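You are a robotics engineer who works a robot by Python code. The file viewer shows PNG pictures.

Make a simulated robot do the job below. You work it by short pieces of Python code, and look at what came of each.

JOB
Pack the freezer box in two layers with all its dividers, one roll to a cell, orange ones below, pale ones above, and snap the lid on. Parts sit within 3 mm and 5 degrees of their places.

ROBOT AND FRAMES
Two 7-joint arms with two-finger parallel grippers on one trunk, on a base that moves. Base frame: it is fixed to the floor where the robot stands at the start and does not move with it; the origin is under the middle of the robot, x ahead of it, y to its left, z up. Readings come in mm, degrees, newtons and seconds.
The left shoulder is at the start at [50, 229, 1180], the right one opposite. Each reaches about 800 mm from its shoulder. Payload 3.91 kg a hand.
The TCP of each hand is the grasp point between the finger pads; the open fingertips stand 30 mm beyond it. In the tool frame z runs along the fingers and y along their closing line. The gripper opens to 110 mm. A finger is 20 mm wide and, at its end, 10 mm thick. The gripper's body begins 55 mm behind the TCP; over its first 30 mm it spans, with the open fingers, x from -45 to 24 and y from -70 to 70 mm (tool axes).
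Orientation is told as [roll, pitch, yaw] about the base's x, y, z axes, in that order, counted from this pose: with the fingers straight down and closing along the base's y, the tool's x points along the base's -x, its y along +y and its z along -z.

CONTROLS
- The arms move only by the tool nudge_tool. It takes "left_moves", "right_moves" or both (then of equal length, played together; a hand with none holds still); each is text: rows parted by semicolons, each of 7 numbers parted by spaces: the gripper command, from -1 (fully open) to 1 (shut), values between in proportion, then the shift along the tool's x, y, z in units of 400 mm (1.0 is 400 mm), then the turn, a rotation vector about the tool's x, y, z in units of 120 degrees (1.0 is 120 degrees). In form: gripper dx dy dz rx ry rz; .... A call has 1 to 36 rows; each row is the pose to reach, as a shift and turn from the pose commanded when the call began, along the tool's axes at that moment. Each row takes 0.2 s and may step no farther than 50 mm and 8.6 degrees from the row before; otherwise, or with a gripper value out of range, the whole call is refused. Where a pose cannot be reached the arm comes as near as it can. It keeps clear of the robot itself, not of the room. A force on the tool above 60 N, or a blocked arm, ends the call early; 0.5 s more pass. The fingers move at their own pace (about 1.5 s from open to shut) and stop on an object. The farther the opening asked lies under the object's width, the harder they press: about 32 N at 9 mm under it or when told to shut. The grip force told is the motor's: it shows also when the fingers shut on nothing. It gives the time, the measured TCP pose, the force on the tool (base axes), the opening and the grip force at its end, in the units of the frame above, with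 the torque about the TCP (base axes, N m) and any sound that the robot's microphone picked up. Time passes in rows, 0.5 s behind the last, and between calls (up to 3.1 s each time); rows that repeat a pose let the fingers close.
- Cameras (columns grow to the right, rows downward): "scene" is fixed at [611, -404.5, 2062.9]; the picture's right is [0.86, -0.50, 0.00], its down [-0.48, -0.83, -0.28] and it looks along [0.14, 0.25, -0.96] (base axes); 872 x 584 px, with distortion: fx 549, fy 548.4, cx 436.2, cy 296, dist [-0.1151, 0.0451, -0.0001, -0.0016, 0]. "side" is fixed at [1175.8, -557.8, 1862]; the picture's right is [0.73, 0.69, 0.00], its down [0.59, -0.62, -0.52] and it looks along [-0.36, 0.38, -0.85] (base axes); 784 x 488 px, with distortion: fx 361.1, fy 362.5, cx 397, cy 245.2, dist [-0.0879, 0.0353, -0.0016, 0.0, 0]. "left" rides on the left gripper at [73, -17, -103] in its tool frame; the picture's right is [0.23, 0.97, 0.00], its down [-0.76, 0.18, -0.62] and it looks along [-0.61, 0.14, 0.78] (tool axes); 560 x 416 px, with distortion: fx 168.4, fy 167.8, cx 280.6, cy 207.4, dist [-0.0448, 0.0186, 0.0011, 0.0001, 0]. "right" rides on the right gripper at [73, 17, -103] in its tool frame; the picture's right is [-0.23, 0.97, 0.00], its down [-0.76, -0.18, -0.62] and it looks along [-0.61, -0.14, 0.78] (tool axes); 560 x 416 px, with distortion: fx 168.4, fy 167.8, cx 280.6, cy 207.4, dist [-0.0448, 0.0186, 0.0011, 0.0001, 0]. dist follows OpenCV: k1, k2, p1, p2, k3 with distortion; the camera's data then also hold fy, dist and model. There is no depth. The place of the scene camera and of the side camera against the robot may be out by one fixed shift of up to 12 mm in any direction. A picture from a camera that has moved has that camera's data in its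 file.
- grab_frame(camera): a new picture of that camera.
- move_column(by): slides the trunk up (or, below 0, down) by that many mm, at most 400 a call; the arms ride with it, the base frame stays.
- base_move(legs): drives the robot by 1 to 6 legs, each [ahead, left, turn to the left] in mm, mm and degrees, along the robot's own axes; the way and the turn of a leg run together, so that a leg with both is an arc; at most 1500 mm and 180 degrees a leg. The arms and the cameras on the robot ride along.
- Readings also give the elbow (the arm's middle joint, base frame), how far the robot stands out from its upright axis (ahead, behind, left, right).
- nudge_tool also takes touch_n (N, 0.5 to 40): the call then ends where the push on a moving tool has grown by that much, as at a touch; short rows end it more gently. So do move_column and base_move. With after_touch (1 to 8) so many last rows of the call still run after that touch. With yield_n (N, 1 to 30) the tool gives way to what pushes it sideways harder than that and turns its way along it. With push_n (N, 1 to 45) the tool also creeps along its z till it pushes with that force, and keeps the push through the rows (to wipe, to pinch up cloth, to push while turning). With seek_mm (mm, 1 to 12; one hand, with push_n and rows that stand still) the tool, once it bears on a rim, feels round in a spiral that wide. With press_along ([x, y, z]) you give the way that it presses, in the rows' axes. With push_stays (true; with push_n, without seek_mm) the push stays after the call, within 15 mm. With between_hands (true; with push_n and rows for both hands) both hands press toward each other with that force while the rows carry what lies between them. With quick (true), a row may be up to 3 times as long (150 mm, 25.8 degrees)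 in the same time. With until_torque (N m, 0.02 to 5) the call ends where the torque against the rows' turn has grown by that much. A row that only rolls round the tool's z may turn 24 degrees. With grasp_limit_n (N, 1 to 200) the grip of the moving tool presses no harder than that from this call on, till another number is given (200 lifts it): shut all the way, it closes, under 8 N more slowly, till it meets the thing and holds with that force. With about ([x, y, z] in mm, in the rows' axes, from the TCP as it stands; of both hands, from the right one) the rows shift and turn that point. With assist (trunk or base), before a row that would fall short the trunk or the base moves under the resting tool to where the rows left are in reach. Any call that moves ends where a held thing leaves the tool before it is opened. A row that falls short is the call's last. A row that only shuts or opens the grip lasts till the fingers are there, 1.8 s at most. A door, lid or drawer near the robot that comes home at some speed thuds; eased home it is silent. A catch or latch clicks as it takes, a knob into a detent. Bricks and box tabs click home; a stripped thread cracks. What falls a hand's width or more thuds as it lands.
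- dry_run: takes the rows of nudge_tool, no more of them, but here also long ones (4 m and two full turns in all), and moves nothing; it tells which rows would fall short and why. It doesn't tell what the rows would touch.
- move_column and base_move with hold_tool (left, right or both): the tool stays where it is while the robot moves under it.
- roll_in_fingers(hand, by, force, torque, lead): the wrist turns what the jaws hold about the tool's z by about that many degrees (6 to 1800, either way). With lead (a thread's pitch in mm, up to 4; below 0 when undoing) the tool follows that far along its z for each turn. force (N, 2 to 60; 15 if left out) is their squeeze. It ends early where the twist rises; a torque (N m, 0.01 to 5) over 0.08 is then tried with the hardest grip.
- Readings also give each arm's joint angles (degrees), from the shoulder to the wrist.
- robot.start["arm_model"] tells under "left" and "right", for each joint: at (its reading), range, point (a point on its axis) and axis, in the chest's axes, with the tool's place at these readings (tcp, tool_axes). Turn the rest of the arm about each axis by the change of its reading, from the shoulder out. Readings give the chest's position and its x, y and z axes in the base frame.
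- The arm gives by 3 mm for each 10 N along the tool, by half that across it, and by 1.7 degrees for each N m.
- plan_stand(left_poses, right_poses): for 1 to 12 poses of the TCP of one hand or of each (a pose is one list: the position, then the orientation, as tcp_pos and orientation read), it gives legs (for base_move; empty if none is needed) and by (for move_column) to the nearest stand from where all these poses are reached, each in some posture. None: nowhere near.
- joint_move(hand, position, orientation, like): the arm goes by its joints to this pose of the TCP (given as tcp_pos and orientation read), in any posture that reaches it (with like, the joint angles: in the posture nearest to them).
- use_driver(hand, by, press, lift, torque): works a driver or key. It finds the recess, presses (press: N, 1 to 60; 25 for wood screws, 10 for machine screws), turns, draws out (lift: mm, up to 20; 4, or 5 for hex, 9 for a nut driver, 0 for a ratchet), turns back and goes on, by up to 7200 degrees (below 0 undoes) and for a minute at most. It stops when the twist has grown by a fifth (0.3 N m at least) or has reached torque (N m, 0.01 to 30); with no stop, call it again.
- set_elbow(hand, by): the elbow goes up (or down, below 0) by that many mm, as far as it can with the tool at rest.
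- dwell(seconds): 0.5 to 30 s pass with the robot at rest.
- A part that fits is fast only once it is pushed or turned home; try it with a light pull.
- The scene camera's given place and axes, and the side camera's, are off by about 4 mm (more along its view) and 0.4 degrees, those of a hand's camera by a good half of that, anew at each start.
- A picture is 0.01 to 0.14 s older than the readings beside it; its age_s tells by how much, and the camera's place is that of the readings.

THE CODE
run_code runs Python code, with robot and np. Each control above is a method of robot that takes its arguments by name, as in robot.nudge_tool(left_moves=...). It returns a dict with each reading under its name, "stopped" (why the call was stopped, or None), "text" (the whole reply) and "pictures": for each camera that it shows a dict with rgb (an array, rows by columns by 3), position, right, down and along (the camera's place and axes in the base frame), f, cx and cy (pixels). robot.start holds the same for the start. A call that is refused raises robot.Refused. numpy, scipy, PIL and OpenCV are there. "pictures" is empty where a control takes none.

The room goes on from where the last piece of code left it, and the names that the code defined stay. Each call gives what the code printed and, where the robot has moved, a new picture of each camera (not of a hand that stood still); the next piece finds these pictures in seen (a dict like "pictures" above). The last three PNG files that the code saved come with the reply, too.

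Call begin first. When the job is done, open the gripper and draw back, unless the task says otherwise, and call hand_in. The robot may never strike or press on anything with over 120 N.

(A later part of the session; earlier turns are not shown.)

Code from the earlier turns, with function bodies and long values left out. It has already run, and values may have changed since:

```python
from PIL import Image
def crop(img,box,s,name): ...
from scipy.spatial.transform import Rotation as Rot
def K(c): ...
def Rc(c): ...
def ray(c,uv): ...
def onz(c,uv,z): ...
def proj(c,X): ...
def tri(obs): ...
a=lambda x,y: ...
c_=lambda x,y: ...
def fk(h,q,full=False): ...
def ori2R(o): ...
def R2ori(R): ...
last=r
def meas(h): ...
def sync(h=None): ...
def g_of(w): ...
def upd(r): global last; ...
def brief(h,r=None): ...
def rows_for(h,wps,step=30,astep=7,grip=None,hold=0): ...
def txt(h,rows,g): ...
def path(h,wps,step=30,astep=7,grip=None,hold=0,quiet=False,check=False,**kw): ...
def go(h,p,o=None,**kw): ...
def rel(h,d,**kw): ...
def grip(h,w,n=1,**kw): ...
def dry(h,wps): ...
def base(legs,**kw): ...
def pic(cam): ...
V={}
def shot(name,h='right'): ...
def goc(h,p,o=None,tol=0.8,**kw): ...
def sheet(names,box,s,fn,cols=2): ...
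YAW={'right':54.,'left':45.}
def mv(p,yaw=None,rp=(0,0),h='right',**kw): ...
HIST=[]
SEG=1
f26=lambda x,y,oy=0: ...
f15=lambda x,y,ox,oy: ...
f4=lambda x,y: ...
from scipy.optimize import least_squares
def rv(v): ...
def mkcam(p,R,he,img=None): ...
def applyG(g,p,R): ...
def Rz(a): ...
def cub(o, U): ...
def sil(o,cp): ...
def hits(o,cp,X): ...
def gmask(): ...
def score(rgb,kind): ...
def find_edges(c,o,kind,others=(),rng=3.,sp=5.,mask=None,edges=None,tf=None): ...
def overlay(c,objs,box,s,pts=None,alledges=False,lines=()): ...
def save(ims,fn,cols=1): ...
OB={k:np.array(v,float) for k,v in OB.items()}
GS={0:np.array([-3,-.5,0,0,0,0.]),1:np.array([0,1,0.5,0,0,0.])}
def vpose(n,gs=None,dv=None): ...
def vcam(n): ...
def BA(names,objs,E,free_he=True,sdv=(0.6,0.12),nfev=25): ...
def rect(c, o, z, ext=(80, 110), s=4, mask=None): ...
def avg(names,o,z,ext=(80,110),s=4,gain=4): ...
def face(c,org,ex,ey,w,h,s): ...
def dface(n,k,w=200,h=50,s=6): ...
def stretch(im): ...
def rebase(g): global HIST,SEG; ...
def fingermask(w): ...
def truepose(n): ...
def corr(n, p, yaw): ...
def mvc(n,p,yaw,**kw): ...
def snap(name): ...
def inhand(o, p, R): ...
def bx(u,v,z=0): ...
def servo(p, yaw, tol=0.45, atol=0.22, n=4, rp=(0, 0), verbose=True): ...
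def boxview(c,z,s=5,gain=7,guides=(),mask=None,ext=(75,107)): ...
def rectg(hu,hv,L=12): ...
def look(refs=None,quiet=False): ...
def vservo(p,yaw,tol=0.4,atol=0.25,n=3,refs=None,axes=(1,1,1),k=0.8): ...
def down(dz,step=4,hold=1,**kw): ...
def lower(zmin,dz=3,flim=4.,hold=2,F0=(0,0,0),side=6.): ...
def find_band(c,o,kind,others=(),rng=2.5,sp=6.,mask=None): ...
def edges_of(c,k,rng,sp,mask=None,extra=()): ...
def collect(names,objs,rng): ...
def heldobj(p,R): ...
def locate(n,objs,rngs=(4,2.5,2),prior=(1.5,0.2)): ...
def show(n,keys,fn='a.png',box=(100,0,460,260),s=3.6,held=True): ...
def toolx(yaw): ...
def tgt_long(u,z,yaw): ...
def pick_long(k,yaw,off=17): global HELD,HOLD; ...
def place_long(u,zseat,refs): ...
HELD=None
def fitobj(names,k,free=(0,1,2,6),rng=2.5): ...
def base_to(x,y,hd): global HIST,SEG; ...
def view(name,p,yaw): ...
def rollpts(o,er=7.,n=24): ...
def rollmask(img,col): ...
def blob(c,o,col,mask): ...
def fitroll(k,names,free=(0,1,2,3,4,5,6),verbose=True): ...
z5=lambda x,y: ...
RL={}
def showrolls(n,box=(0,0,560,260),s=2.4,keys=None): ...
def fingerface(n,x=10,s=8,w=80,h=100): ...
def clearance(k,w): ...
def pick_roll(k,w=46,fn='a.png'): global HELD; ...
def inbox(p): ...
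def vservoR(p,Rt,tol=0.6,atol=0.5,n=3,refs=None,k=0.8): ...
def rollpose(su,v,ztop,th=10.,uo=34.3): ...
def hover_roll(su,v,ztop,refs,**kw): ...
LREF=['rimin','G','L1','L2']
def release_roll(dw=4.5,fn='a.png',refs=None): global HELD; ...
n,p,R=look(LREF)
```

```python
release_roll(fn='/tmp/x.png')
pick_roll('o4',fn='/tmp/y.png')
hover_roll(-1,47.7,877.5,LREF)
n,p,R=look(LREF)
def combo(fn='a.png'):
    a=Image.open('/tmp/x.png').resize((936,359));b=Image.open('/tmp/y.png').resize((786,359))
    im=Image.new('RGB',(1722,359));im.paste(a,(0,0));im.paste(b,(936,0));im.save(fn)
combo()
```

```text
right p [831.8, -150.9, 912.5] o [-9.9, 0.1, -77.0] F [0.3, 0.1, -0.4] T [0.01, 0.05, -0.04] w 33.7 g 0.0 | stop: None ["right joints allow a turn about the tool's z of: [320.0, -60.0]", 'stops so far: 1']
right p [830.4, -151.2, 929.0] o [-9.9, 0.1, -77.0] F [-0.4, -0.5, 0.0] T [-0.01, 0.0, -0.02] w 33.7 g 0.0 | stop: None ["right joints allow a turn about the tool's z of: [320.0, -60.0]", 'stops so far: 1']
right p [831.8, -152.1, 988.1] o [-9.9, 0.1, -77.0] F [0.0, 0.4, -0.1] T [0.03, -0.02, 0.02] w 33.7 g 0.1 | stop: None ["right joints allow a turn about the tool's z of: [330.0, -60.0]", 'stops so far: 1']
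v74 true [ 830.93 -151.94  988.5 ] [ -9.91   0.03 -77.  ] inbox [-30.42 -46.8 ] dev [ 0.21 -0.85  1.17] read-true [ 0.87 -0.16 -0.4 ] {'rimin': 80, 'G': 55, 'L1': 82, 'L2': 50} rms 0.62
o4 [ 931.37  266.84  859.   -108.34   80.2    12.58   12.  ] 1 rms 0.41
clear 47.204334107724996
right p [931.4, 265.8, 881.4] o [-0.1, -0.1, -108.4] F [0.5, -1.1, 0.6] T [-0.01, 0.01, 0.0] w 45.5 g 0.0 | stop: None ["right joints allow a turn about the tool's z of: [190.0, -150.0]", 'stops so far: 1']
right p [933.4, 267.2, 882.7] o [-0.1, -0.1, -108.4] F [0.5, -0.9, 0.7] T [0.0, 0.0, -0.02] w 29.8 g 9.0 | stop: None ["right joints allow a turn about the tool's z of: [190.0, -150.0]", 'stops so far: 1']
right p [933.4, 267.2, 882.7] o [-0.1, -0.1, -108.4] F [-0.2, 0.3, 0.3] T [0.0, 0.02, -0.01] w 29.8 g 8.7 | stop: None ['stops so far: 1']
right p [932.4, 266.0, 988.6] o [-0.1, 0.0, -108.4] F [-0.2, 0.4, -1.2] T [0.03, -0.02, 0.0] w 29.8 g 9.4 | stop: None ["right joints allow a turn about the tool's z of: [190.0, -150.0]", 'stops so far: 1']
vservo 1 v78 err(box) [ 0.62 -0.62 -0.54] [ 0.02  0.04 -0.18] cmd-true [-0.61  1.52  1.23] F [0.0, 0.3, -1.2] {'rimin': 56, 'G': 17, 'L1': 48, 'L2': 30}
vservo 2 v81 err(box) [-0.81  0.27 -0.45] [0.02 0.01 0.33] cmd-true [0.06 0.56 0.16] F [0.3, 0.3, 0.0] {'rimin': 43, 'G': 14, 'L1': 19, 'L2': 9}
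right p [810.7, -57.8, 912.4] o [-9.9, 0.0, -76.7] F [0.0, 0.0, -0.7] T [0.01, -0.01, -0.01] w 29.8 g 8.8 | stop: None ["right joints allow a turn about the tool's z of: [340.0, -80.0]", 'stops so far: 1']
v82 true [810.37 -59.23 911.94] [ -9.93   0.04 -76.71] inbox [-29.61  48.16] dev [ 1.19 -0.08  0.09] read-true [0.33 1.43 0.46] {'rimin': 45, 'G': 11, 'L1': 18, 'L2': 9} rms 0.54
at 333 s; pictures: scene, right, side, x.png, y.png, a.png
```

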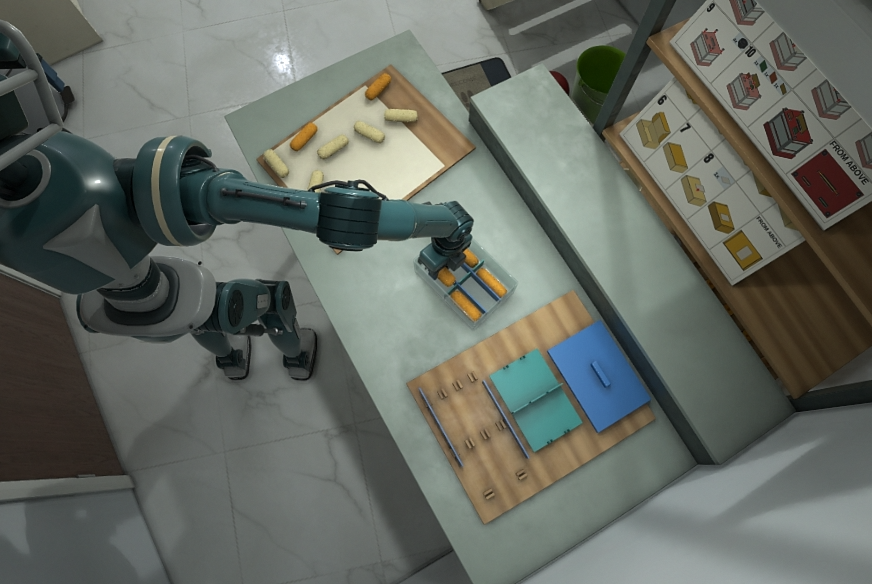

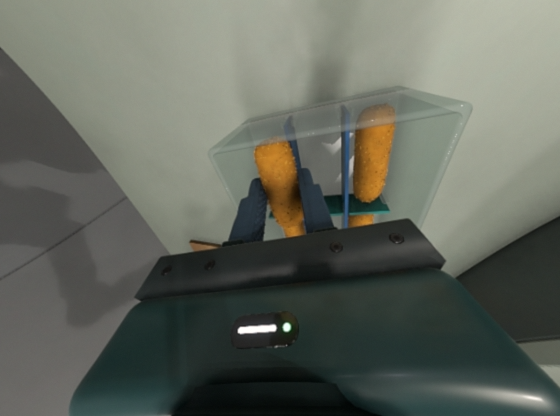

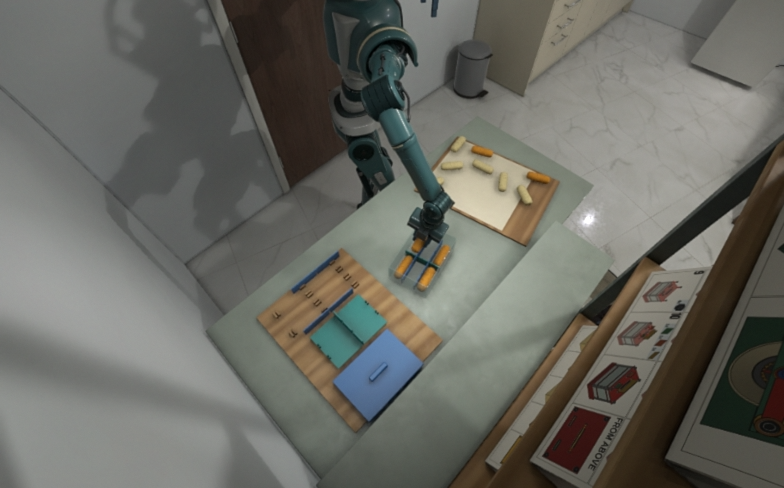

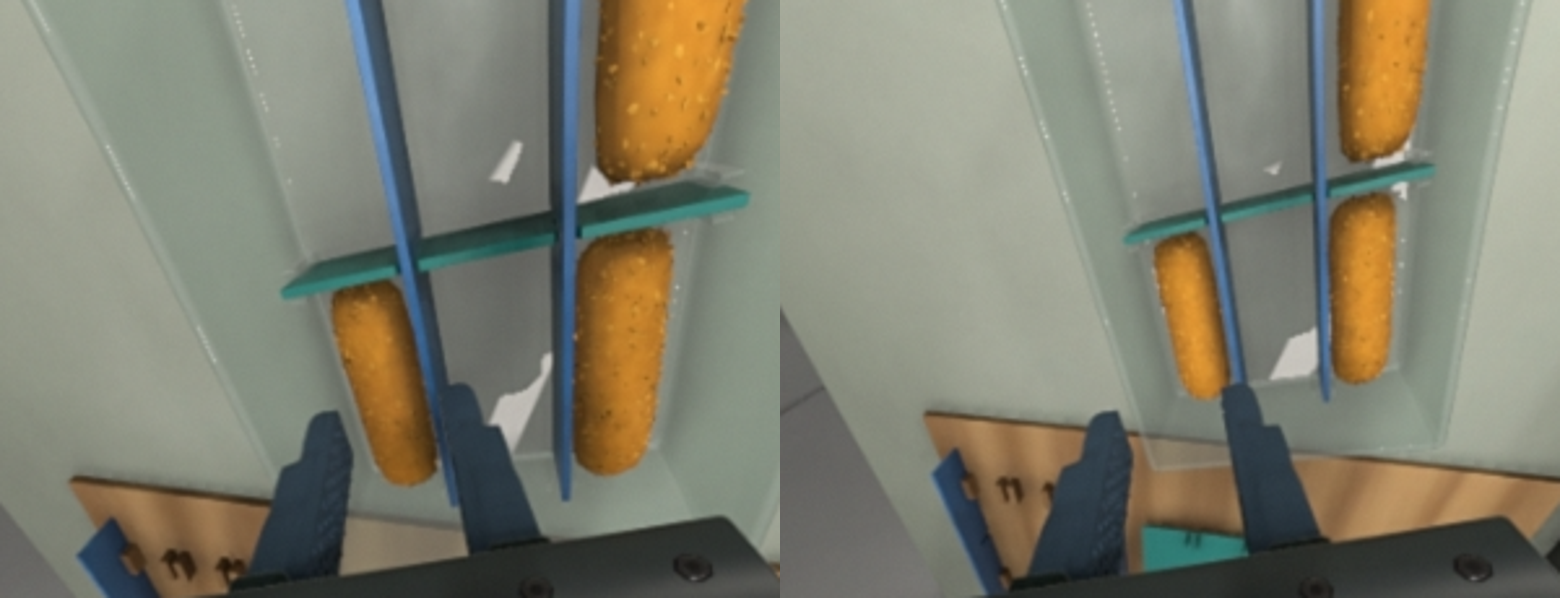

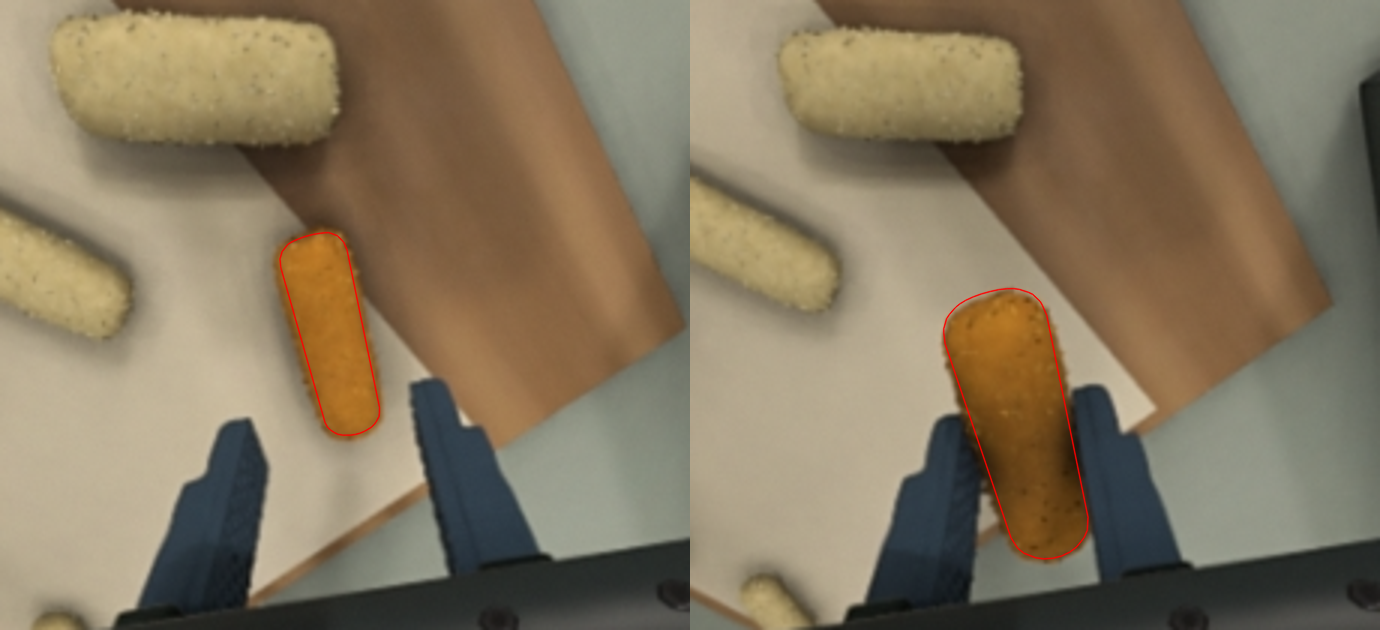

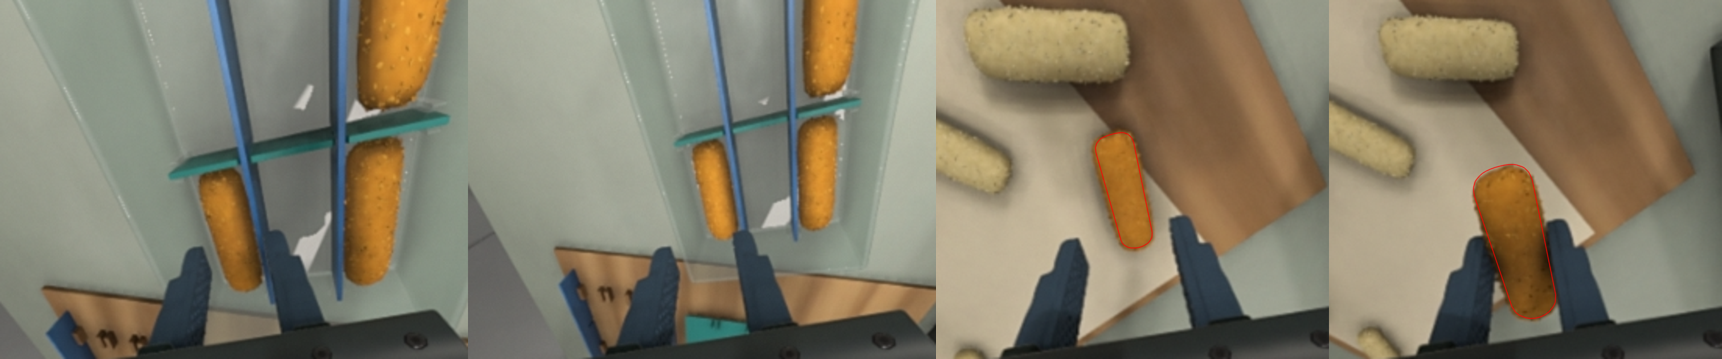

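```python
def combo(fn='a.png'):
    a=Image.open('/tmp/x.bmp').resize((936,359));b=Image.open('/tmp/y.bmp').resize((786,359))
    im=Image.new('RGB',(1722,359));im.paste(a,(0,0));im.paste(b,(936,0));im.save(fn)
_b=brief
def brief(h,r=None):
    r=r or last
    ex=[l for l in r['text'].split('\n') if not any(l.startswith(p) for p in ['left_','right_','time','trunk','robot x','stands','chest','right joints','stops so','taken'])]
    print('p',r[h+'_tcp_pos'],'o',r[h+'_orientation'],'F',r[h+'_force'],'T',r[h+'_wrist_torque'],'w',r[h+'_width'],'g',r[h+'_grip_force'],r['stopped'] or '',ex or '')
release_roll(fn='/tmp/x.bmp')
pick_roll('o5',fn='/tmp/y.bmp')
hover_roll(0,-47.7,877.5,LREF)
n,p,R=look(LREF);combo()
```

```text
p [810.4, -58.0, 912.3] o [-10.0, 0.0, -76.7] F [-0.9, 0.5, -0.4] T [-0.03, 0.01, -0.02] w 34.7 g 0.7  
p [810.6, -57.3, 927.2] o [-10.0, 0.0, -76.7] F [0.2, -0.7, -0.9] T [-0.02, 0.02, 0.04] w 34.4 g 0.0  
p [808.9, -57.6, 987.9] o [-9.9, -0.1, -76.7] F [0.2, 0.7, -0.7] T [0.01, 0.0, -0.02] w 34.4 g 0.0  
v83 true [809.53 -59.42 987.64] [ -9.94  -0.07 -76.76] inbox [-30.48  48.16] dev [ 0.35 -0.27  0.79] read-true [-0.63  1.82  0.26] {'rimin': 87, 'G': 29, 'L1': 50, 'L2': 30} rms 0.56
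o5 [698.22 430.56 859.    22.27  80.35  12.69  12.  ] 1 rms 0.3
clear 23.419866263462662
p [699.2, 431.5, 883.8] o [0.0, 0.2, -157.6] F [-0.7, 0.5, 0.4] T [0.03, -0.03, 0.02] w 45.3 g 0.0  
p [699.0, 431.9, 883.8] o [-0.1, 0.2, -157.6] F [0.5, -0.6, -0.1] T [0.03, -0.05, -0.01] w 29.6 g 9.2  
p [699.0, 431.9, 883.8] o [-0.1, 0.2, -157.6] F [0.2, 0.5, 0.6] T [0.03, 0.02, 0.02] w 29.6 g 9.0  
p [698.6, 430.8, 987.3] o [0.0, 0.2, -157.6] F [0.5, -0.3, -0.6] T [0.01, 0.02, -0.01] w 29.6 g 8.9  
vservo 0 v86 err(box) [ 0.35 -0.81  0.09] [-0.23  0.11 -0.33] cmd-true [-0.53  0.71 -0.09] F [-0.4, 0.6, -1.1] {'rimin': 71, 'G': 47, 'L1': 55, 'L2': 32}
vservo 2 v89 err(box) [0.07 0.43 0.18] [ 0.15 -0.11  0.11] cmd-true [0.42 1.   0.54] F [0.0, -0.2, -0.6] {'rimin': 63, 'G': 53, 'L1': 47, 'L2': 24}
p [862.1, -144.0, 911.7] o [0.1, 0.2, -76.8] F [-1.5, 1.0, -0.4] T [0.0, -0.03, 0.01] w 29.6 g 9.4  
v90 true [ 860.71 -145.45  910.9 ] [  0.07   0.12 -76.88] inbox [  0.06 -47.17] dev [-0.46 -0.91  0.19] read-true [1.39 1.45 0.8 ] {'rimin': 58, 'G': 54, 'L1': 48, 'L2': 30} rms 0.61
at 359 s; pictures: scene, right, side, a.png
```

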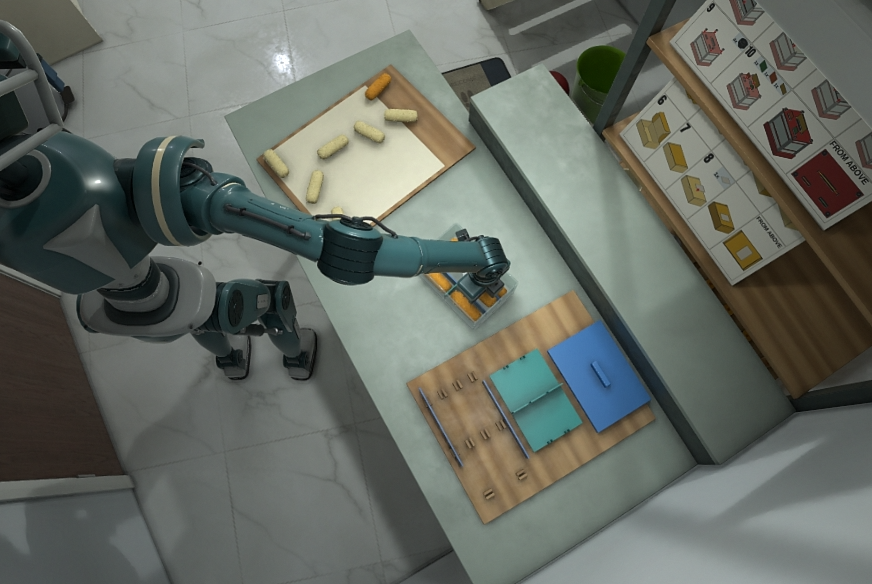

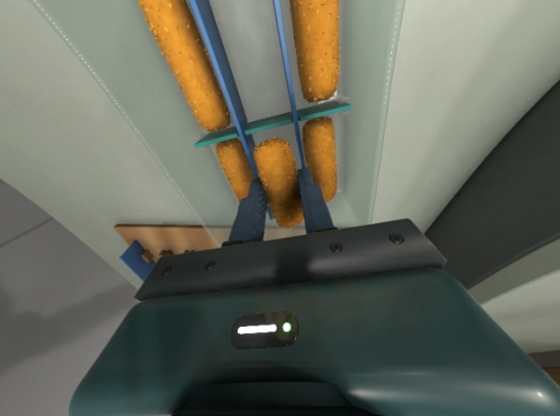

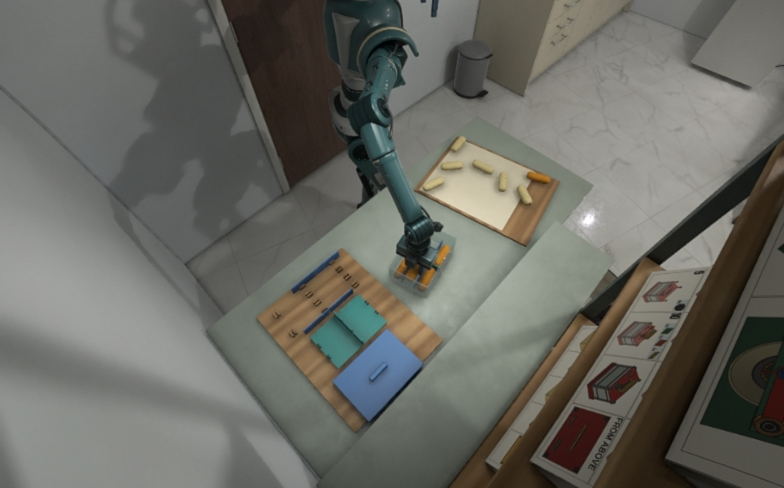

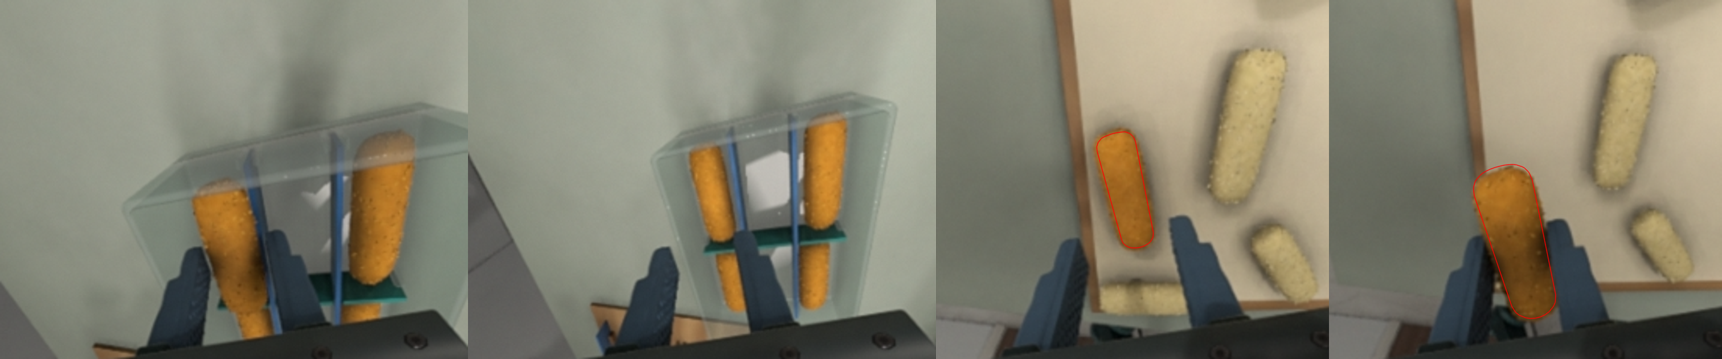

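```python
release_roll(fn='/tmp/x.bmp')
pick_roll('o6',fn='/tmp/y.bmp')
hover_roll(0,47.7,877.5,LREF)
n,p,R=look(LREF);combo()
```

```text
p [862.0, -144.2, 911.5] o [0.2, 0.2, -76.8] F [0.7, 0.3, -0.1] T [-0.01, 0.01, 0.02] w 34.5 g 0.1  
p [862.2, -144.1, 925.0] o [0.1, 0.2, -76.8] F [1.1, 0.1, -0.9] T [-0.01, 0.0, -0.01] w 34.5 g 0.0  
p [863.3, -144.4, 987.4] o [0.1, 0.1, -76.8] F [-0.3, 0.1, -1.0] T [-0.03, 0.01, -0.03] w 34.5 g 0.0  
v91 true [ 862.34 -144.97  986.82] [  0.1    0.06 -76.81] inbox [  1.75 -47.07] dev [ 1.17 -0.43  1.1 ] read-true [0.96 0.57 0.58] {'rimin': 74, 'G': 60, 'L1': 63, 'L2': 54} rms 0.56
o6 [931.24 467.61 859.    21.43  80.2   12.98  12.  ] 1 rms 0.45
clear 45.7517034268434
p [931.9, 468.0, 882.3] o [-0.2, 0.0, -158.6] F [-1.6, -0.2, -0.1] T [0.01, 0.02, 0.0] w 45.3 g 0.0  
p [931.4, 468.5, 882.3] o [-0.2, 0.0, -158.5] F [0.9, 0.0, -0.1] T [-0.02, 0.02, -0.02] w 29.6 g 9.0  
p [931.5, 467.8, 883.1] o [-0.2, 0.0, -158.5] F [0.3, -0.8, -0.3] T [-0.01, 0.01, -0.03] w 29.9 g 9.4  
p [933.3, 467.3, 988.5] o [-0.2, 0.0, -158.5] F [1.1, -0.4, -0.8] T [-0.01, -0.03, 0.0] w 29.9 g 8.9  
vservo 1 v95 err(box) [0.08 0.21 0.12] [-0.14 -0.05  0.12] cmd-true [ 0.22  0.53 -0.45] F [0.2, -0.6, -0.7] {'rimin': 52, 'G': 4, 'L1': 30, 'L2': 5}
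vservo 1 v97 err(box) [ 0.42 -0.09 -0.15] [-0.1  -0.06  0.12] cmd-true [ 0.58  1.03 -0.05] F [0.4, 0.6, -0.7] {'rimin': 57, 'G': 2, 'L1': 16, 'L2': 3}
p [839.8, -51.2, 911.0] o [0.1, -0.2, -76.9] F [-0.9, -0.9, -0.6] T [-0.02, 0.04, 0.01] w 29.4 g 9.2  
v98 true [839.9  -52.81 910.13] [  0.05  -0.12 -76.87] inbox [ 0.6  47.78] dev [-0.43 -0.83  0.33] read-true [-0.1   1.61  0.87] {'rimin': 57, 'G': 3, 'L1': 13, 'L2': 5} rms 0.47
at 386 s; pictures: scene, right, side, a.png
```

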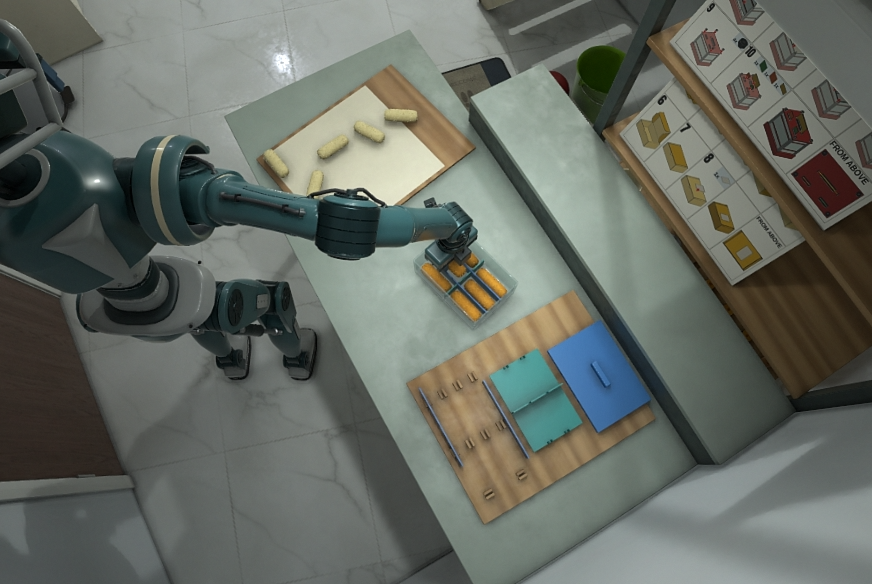

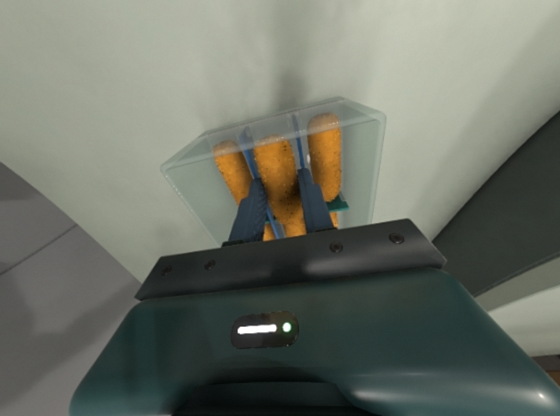

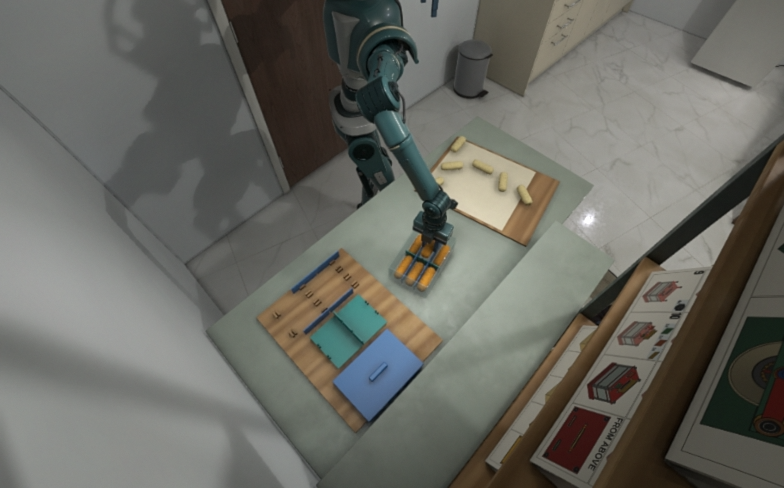

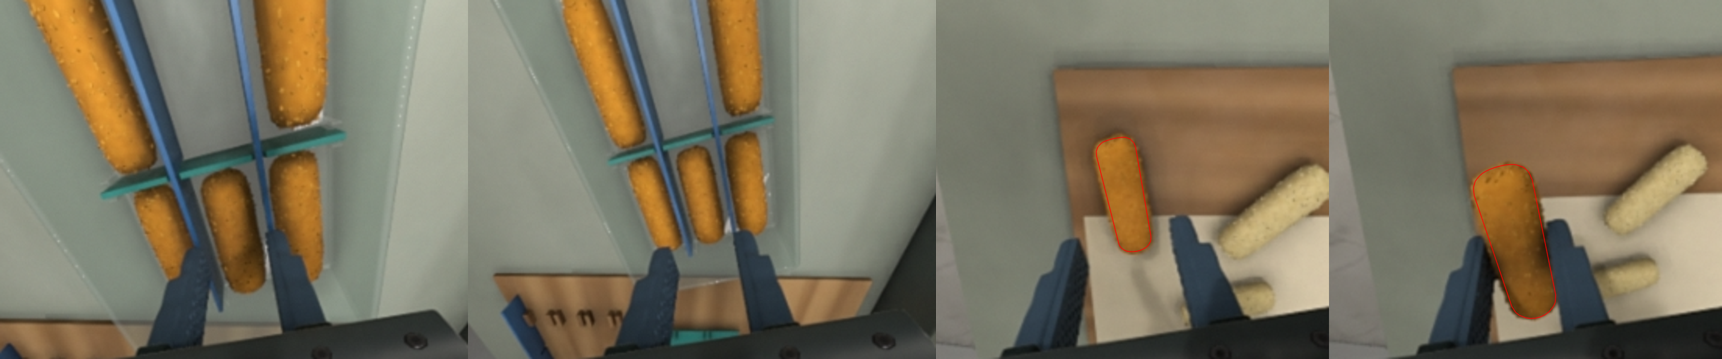

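```python
release_roll(fn='/tmp/x.bmp')
grip('right',70,grasp_limit_n=200)
mv(bx(0,-15,985),-77,hold=2,quiet=True);n1,p,R=look(LREF)
mv(bx(60,0,975),-167,hold=2,quiet=True);n2,p,R=look(LREF)
save([overlay(vcam(n1),[],(130,0,430,230),2.8),overlay(vcam(n2),[],(130,60,430,290),2.8)],'a.png',2)
mv([800,200,1030],-100,quiet=True)
def base_to2(x,y,hd):
    p=np.array(last['chest position'][:2]);h0=np.degrees(np.arctan2(*(np.array(last['chest axes'])[0][[1,0]])))
    d=Rz(-hd)[:2,:2]@(np.array([x,y])-p);legs=[[0,0,float(hd-h0)],[float(d[0]),float(d[1]),0.]]
    print(h0,legs);y0=R2ori(meas('right')[1])[2];r=base(legs)
    y1=R2ori(meas('right')[1])[2];YAW['right']+=(y1-y0+180)%360-180
    global SEG,HIST
    SEG+=1;GS[SEG]=np.zeros(6);HIST=[];brief('right')
base_to2(232,-75,45)
```

```text
p [839.9, -51.4, 911.2] o [0.1, -0.2, -76.9] F [0.7, 0.6, 0.0] T [0.01, -0.01, 0.01] w 33.5 g 0.0  
p [840.8, -51.9, 926.0] o [0.1, -0.2, -76.9] F [-0.3, -0.8, 0.3] T [-0.02, 0.01, -0.05] w 33.5 g 0.1  
p [840.8, -52.2, 985.7] o [0.1, -0.2, -76.9] F [0.1, -0.5, -0.7] T [-0.02, -0.02, 0.01] w 33.5 g 0.0  
v99 true [840.65 -53.39 984.4 ] [  0.09  -0.1  -76.79] inbox [ 1.2  47.05] dev [ 0.31 -1.41 -0.4 ] read-true [0.15 1.19 1.3 ] {'rimin': 36, 'G': 11, 'L1': 35, 'L2': 29} rms 0.57
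p [840.8, -52.3, 985.8] o [0.1, -0.2, -76.9] F [0.6, 0.0, 0.0] T [0.01, 0.0, -0.04] w 69.4 g 0.1  
v100 true [ 853.82 -114.7   984.9 ] [  0.02  -0.08 -76.85] inbox [  0.26 -15.65] dev [ 0.4  -0.58 -0.1 ] read-true [-0.02  0.6  -0.3 ] {'rimin': 86, 'G': 59, 'L1': 94, 'L2': 40} rms 0.54
v101 true [908.97 -87.2  974.85] [  -0.04    0.05 -167.1 ] inbox [60.18 -1.26] dev [ 0.46 -1.18 -0.15] read-true [0.03 1.1  0.55] {'rimin': 40, 'G': 32, 'L1': 34, 'L2': 29} rms 0.52
59.706442422445726 [[0, 0, -14.706442422445726], [-221.60726522386398, -217.22320318050743, 0.0]]
None [230.5, -76.7, 44.7] [234.6, -73.7, 1250.8] [360.0, 295.0, 510.0, 567.0]
p [769.7, -254.3, 1030.4] o [0.0, -0.1, -115.2] F [0.3, 0.4, -0.8] T [-0.01, -0.01, 0.03] w 69.4 g 0.0
at 401 s; pictures: scene, right, left, side, a.png
```

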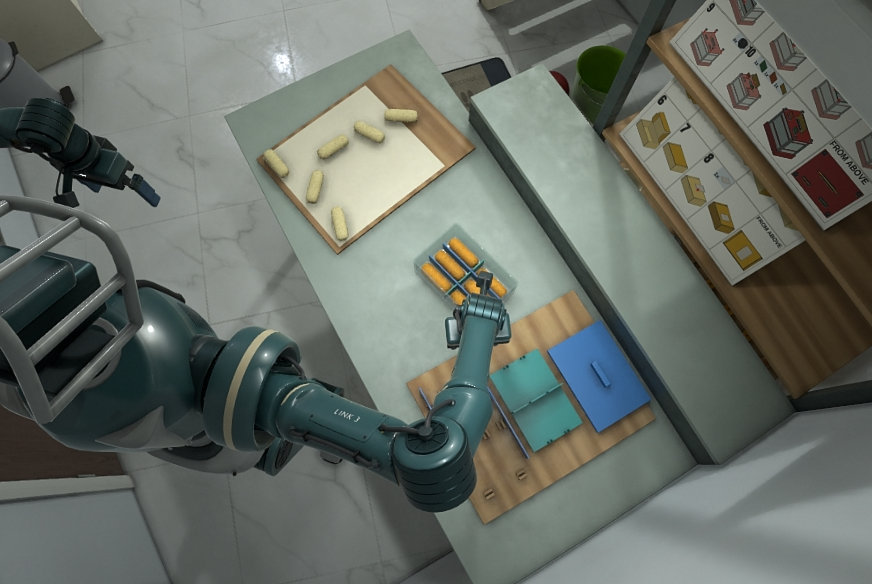

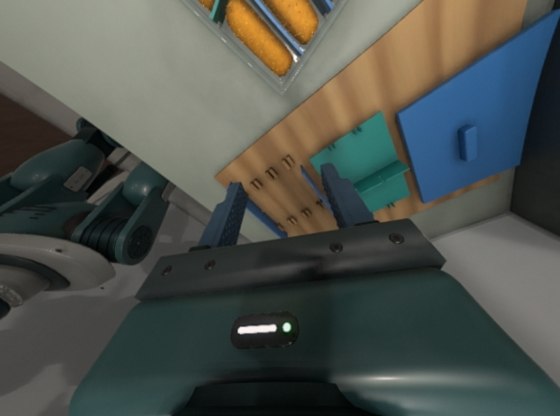

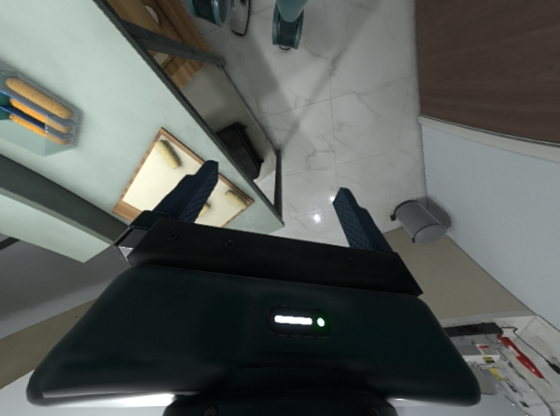

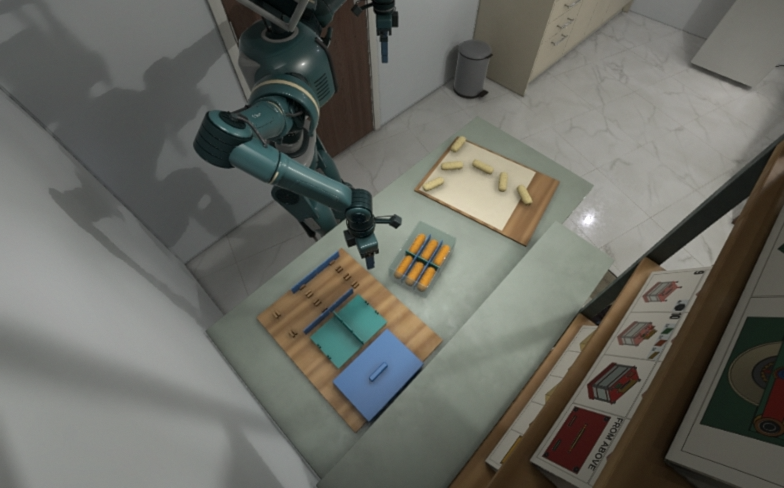

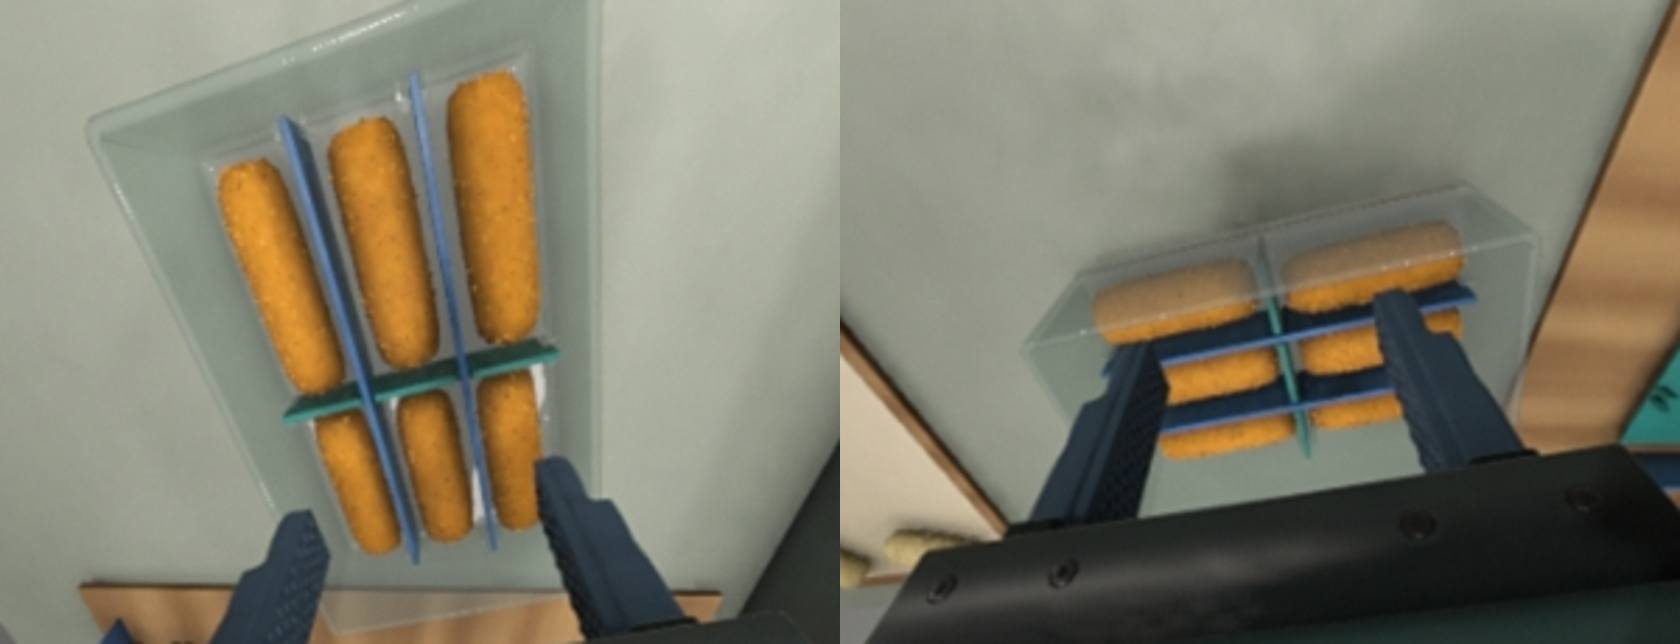

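```python
mv(bx(0,-20,985),-167,grip=g_of(110),quiet=True)
nn=[]
for i,(p,yaw) in enumerate([(bx(-20,-10,980),-167),(bx(-25,-60,1000),-180),(bx(0,-50,1000),-120),(bx(25,-30,990),5),([850,-400,985],-30),([830,-420,965],-150),([844,-440,960],-90)]):
    view('s%d'%i,p,yaw);nn.append('s%d'%i)
objs=['rimin','G','L1','L2','board','plate','lid','A','B']
for n in nn: locate(n,['board','plate','lid','A','B'])
for k in ['rimin']: fitobj(nn[:4],k,free=(0,1,2))
for k in ['G','L1','L2']: fitobj(nn[:4],k,free=(0,1,2,6))
fitobj(nn[4:],'plate',free=(0,1,2))
o=OB['plate'];OB['fin']=np.array([o[0],o[1],o[2],123,3,859,891])
save([overlay(vcam(n),[OB['fin'],OB['plate']],(130,30,430,230),2.8,alledges=True) for n in ['s5','s6']],'a.png',2)
```

```text
s0 [-1.21 -2.36  2.2 ] [0.1, 0.3, -167.3] None [-40.7, 116.3, 9.4, 101.1, -74.0, 53.9, 49.5]
s1 [-0.28 -0.72 -0.1 ] [-0.2, 0.2, 180.0] None [-21.9, 109.4, -5.1, 102.1, -76.1, 59.4, 56.0]
s2 [ 0.61 -2.98  1.  ] [0.0, 0.2, -120.1] None [-34.4, 109.2, 8.8, 95.7, -75.0, 62.1, -6.0]
s3 [ 1.05 -2.19 -1.1 ] [0.2, 0.1, 5.1] None [-51.3, 111.8, 24.9, 88.7, -74.0, 62.7, -131.8]
s4 [-0.8 -1.4  0.8] [0.3, 0.0, -30.4] None [-41.1, 58.1, 58.1, 86.9, -114.2, 99.8, -135.1]
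s5 [ 0.5 -0.7  0.1] [-0.3, 0.1, -150.2] None [-38.4, 51.9, 59.5, 88.1, -119.8, 101.5, -19.7]
s6 [0.7 0.2 0.5] [0.1, 0.0, -90.1] None [-47.1, 57.3, 59.3, 81.5, -112.5, 93.6, -81.1]
s0 dev [-0.89 -3.11  1.67  0.03 -0.22 -0.24] n {'board': 96, 'plate': 88, 'lid': 18, 'B': 81} rms 0.37
s1 dev [-0.24 -2.24 -0.09  0.27 -0.24 -0.15] n {'board': 130, 'plate': 95, 'lid': 10, 'A': 2, 'B': 90} rms 0.43
s2 dev [ 0.14 -3.66  0.61  0.11 -0.02 -0.04] n {'board': 101, 'plate': 21, 'lid': 38} rms 0.33
s3 dev [ 0.87 -2.82  0.61  0.05  0.08  0.05] n {'board': 72, 'plate': 103, 'lid': 97, 'B': 22} rms 0.47
s4 dev [-0.   -2.33  0.39  0.35 -0.04 -0.35] n {'board': 159, 'plate': 140, 'lid': 52, 'A': 5, 'B': 62} rms 0.42
s5 dev [ 0.29 -1.55  0.33  0.26  0.04 -0.32] n {'board': 117, 'plate': 137, 'lid': 74, 'A': 14, 'B': 94} rms 0.35
s6 dev [ 0.36 -1.76  0.03 -0.02 -0.06 -0.07] n {'board': 82, 'plate': 124, 'lid': 48, 'A': 68, 'B': 90} rms 0.34
rimin [850.14 -99.33  13.   127.38 191.33 917.   917.49] inbox [0.12 0.15] n 431
G [850.92 -98.75  12.8  122.4    3.   847.77 879.37] inbox [1.01 0.54] n 227
L1 [871.01 -94.15 102.95 185.7    3.   848.42 880.42] inbox [21.63  0.5 ] n 272
L2 [ 829.13 -103.75  103.02  185.7     3.    847.49  879.49] inbox [-21.34   0.56] n 256
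plate [ 844.15 -409.62   -0.93  124.14  187.91  856.96  859.  ] inbox [ -75.46 -300.86] n 403
at 421 s; pictures: scene, right, side, a.png
```

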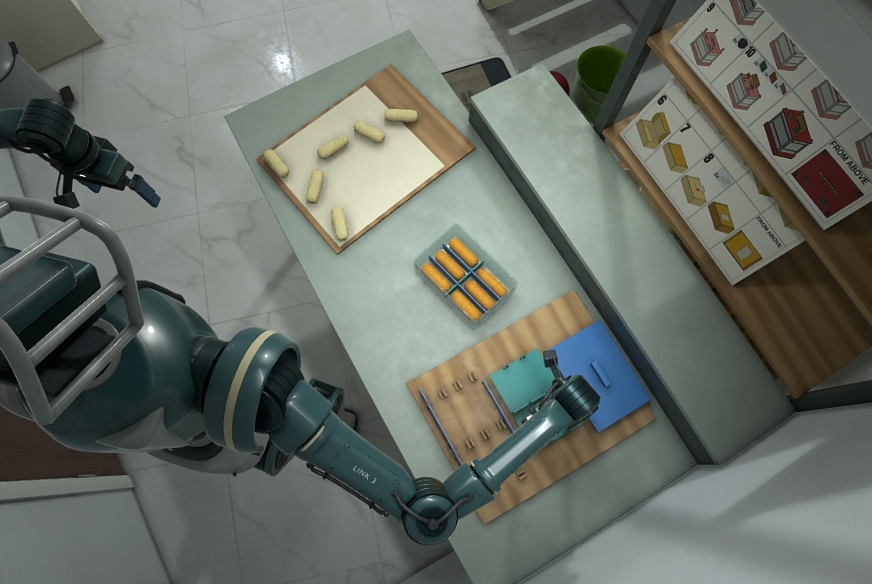

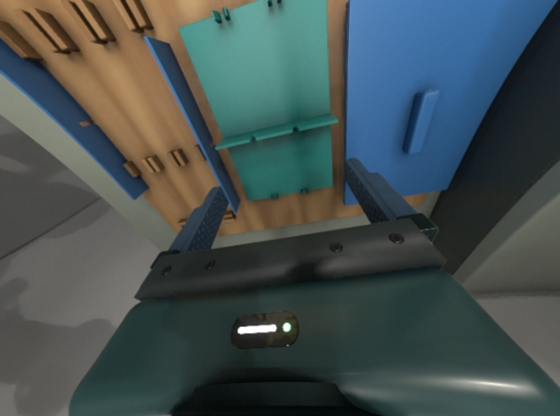

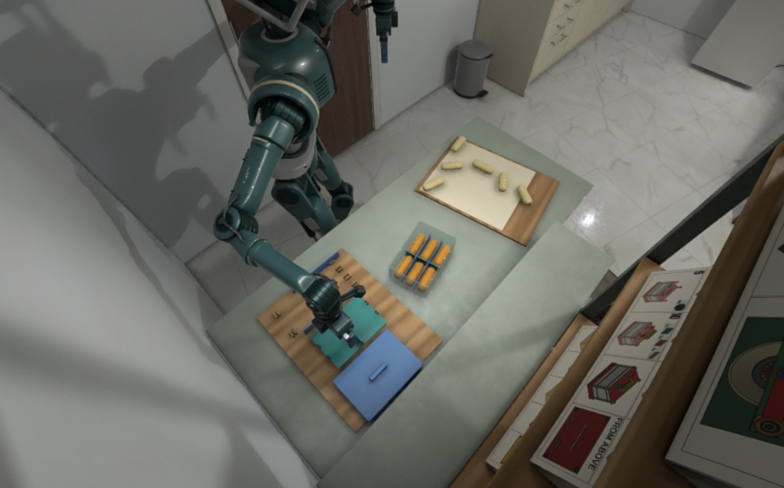

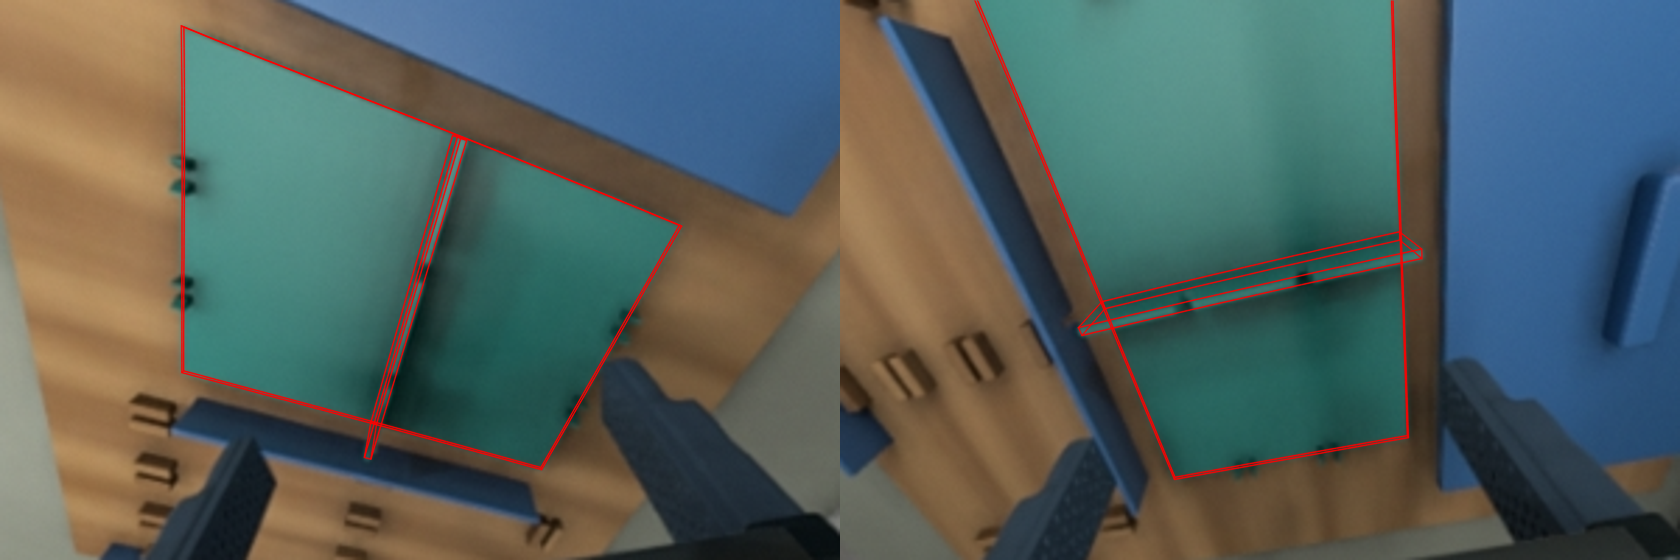

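```python
print(last['right_elbow'])
def regis(names):
    def res(g):
        out=[]
        for n in names:
            p,R=applyG(g,*V[n]['cmd']);pt,Rt=vpose(n);out+=[(p-pt)/0.7,Rot.from_matrix(R@Rt.T).as_rotvec(degrees=True)/0.15]
        return np.concatenate(out)
    g=least_squares(res,np.zeros(6)+1e-3).x;print('G',g);rebase(g)
regis(nn)
for k in ['G','L1','L2']: OB[k][5:7]=[845.5,877.5]
OB['box'][:2]=OB['rimin'][:2]=OB['floor'][:2]=[850.1,-99.4]
o=OB['plate'];yaw=o[2]-180;pt=np.array([o[0],o[1],899.])
mv([o[0],o[1],960],yaw,grip=g_of(22),quiet=True)
mv([o[0],o[1],930],yaw,hold=2,step=10,quiet=True)
n=vservo([o[0],o[1],930],yaw,tol=0.9,n=2)
down(31,step=8,hold=2)
n=vservo(pt,yaw,tol=0.5,atol=0.2,n=4);print(last['right_elbow'],last['right_joint angles'])
show(n,['plate','fin'],s=2.5)
```

```text
[545.2, -470.3, 1141.7]
G [ 0.24 -2.42  0.66  0.15 -0.07 -0.12]
vservo 1 v103 err [0.57 0.03 0.4 ] [-0.07  0.04 -0.08] cmd-true [-0.74 -1.19  0.15] read-true [-0.02  0.29 -0.2 ] F [0.2, 0.1, -0.5]
p [845.3, -409.3, 900.3] o [0.1, -0.1, 179.0] F [-0.1, 0.3, -0.1] T [-0.01, -0.03, -0.02] w 21.5 g 0.0  
vservo 2 v106 err [-0.17  0.41  0.2 ] [-0.09  0.05 -0.05] cmd-true [-1.33 -1.57 -0.2 ] read-true [ 0.12 -0.29 -0.3 ] F [0.5, -0.6, 0.1]
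[547.4, -442.1, 1088.8] [-33.2, 51.7, 47.3, 81.2, -122.1, 91.8, 10.9]
at 429 s; pictures: scene, right, side, a.png
```

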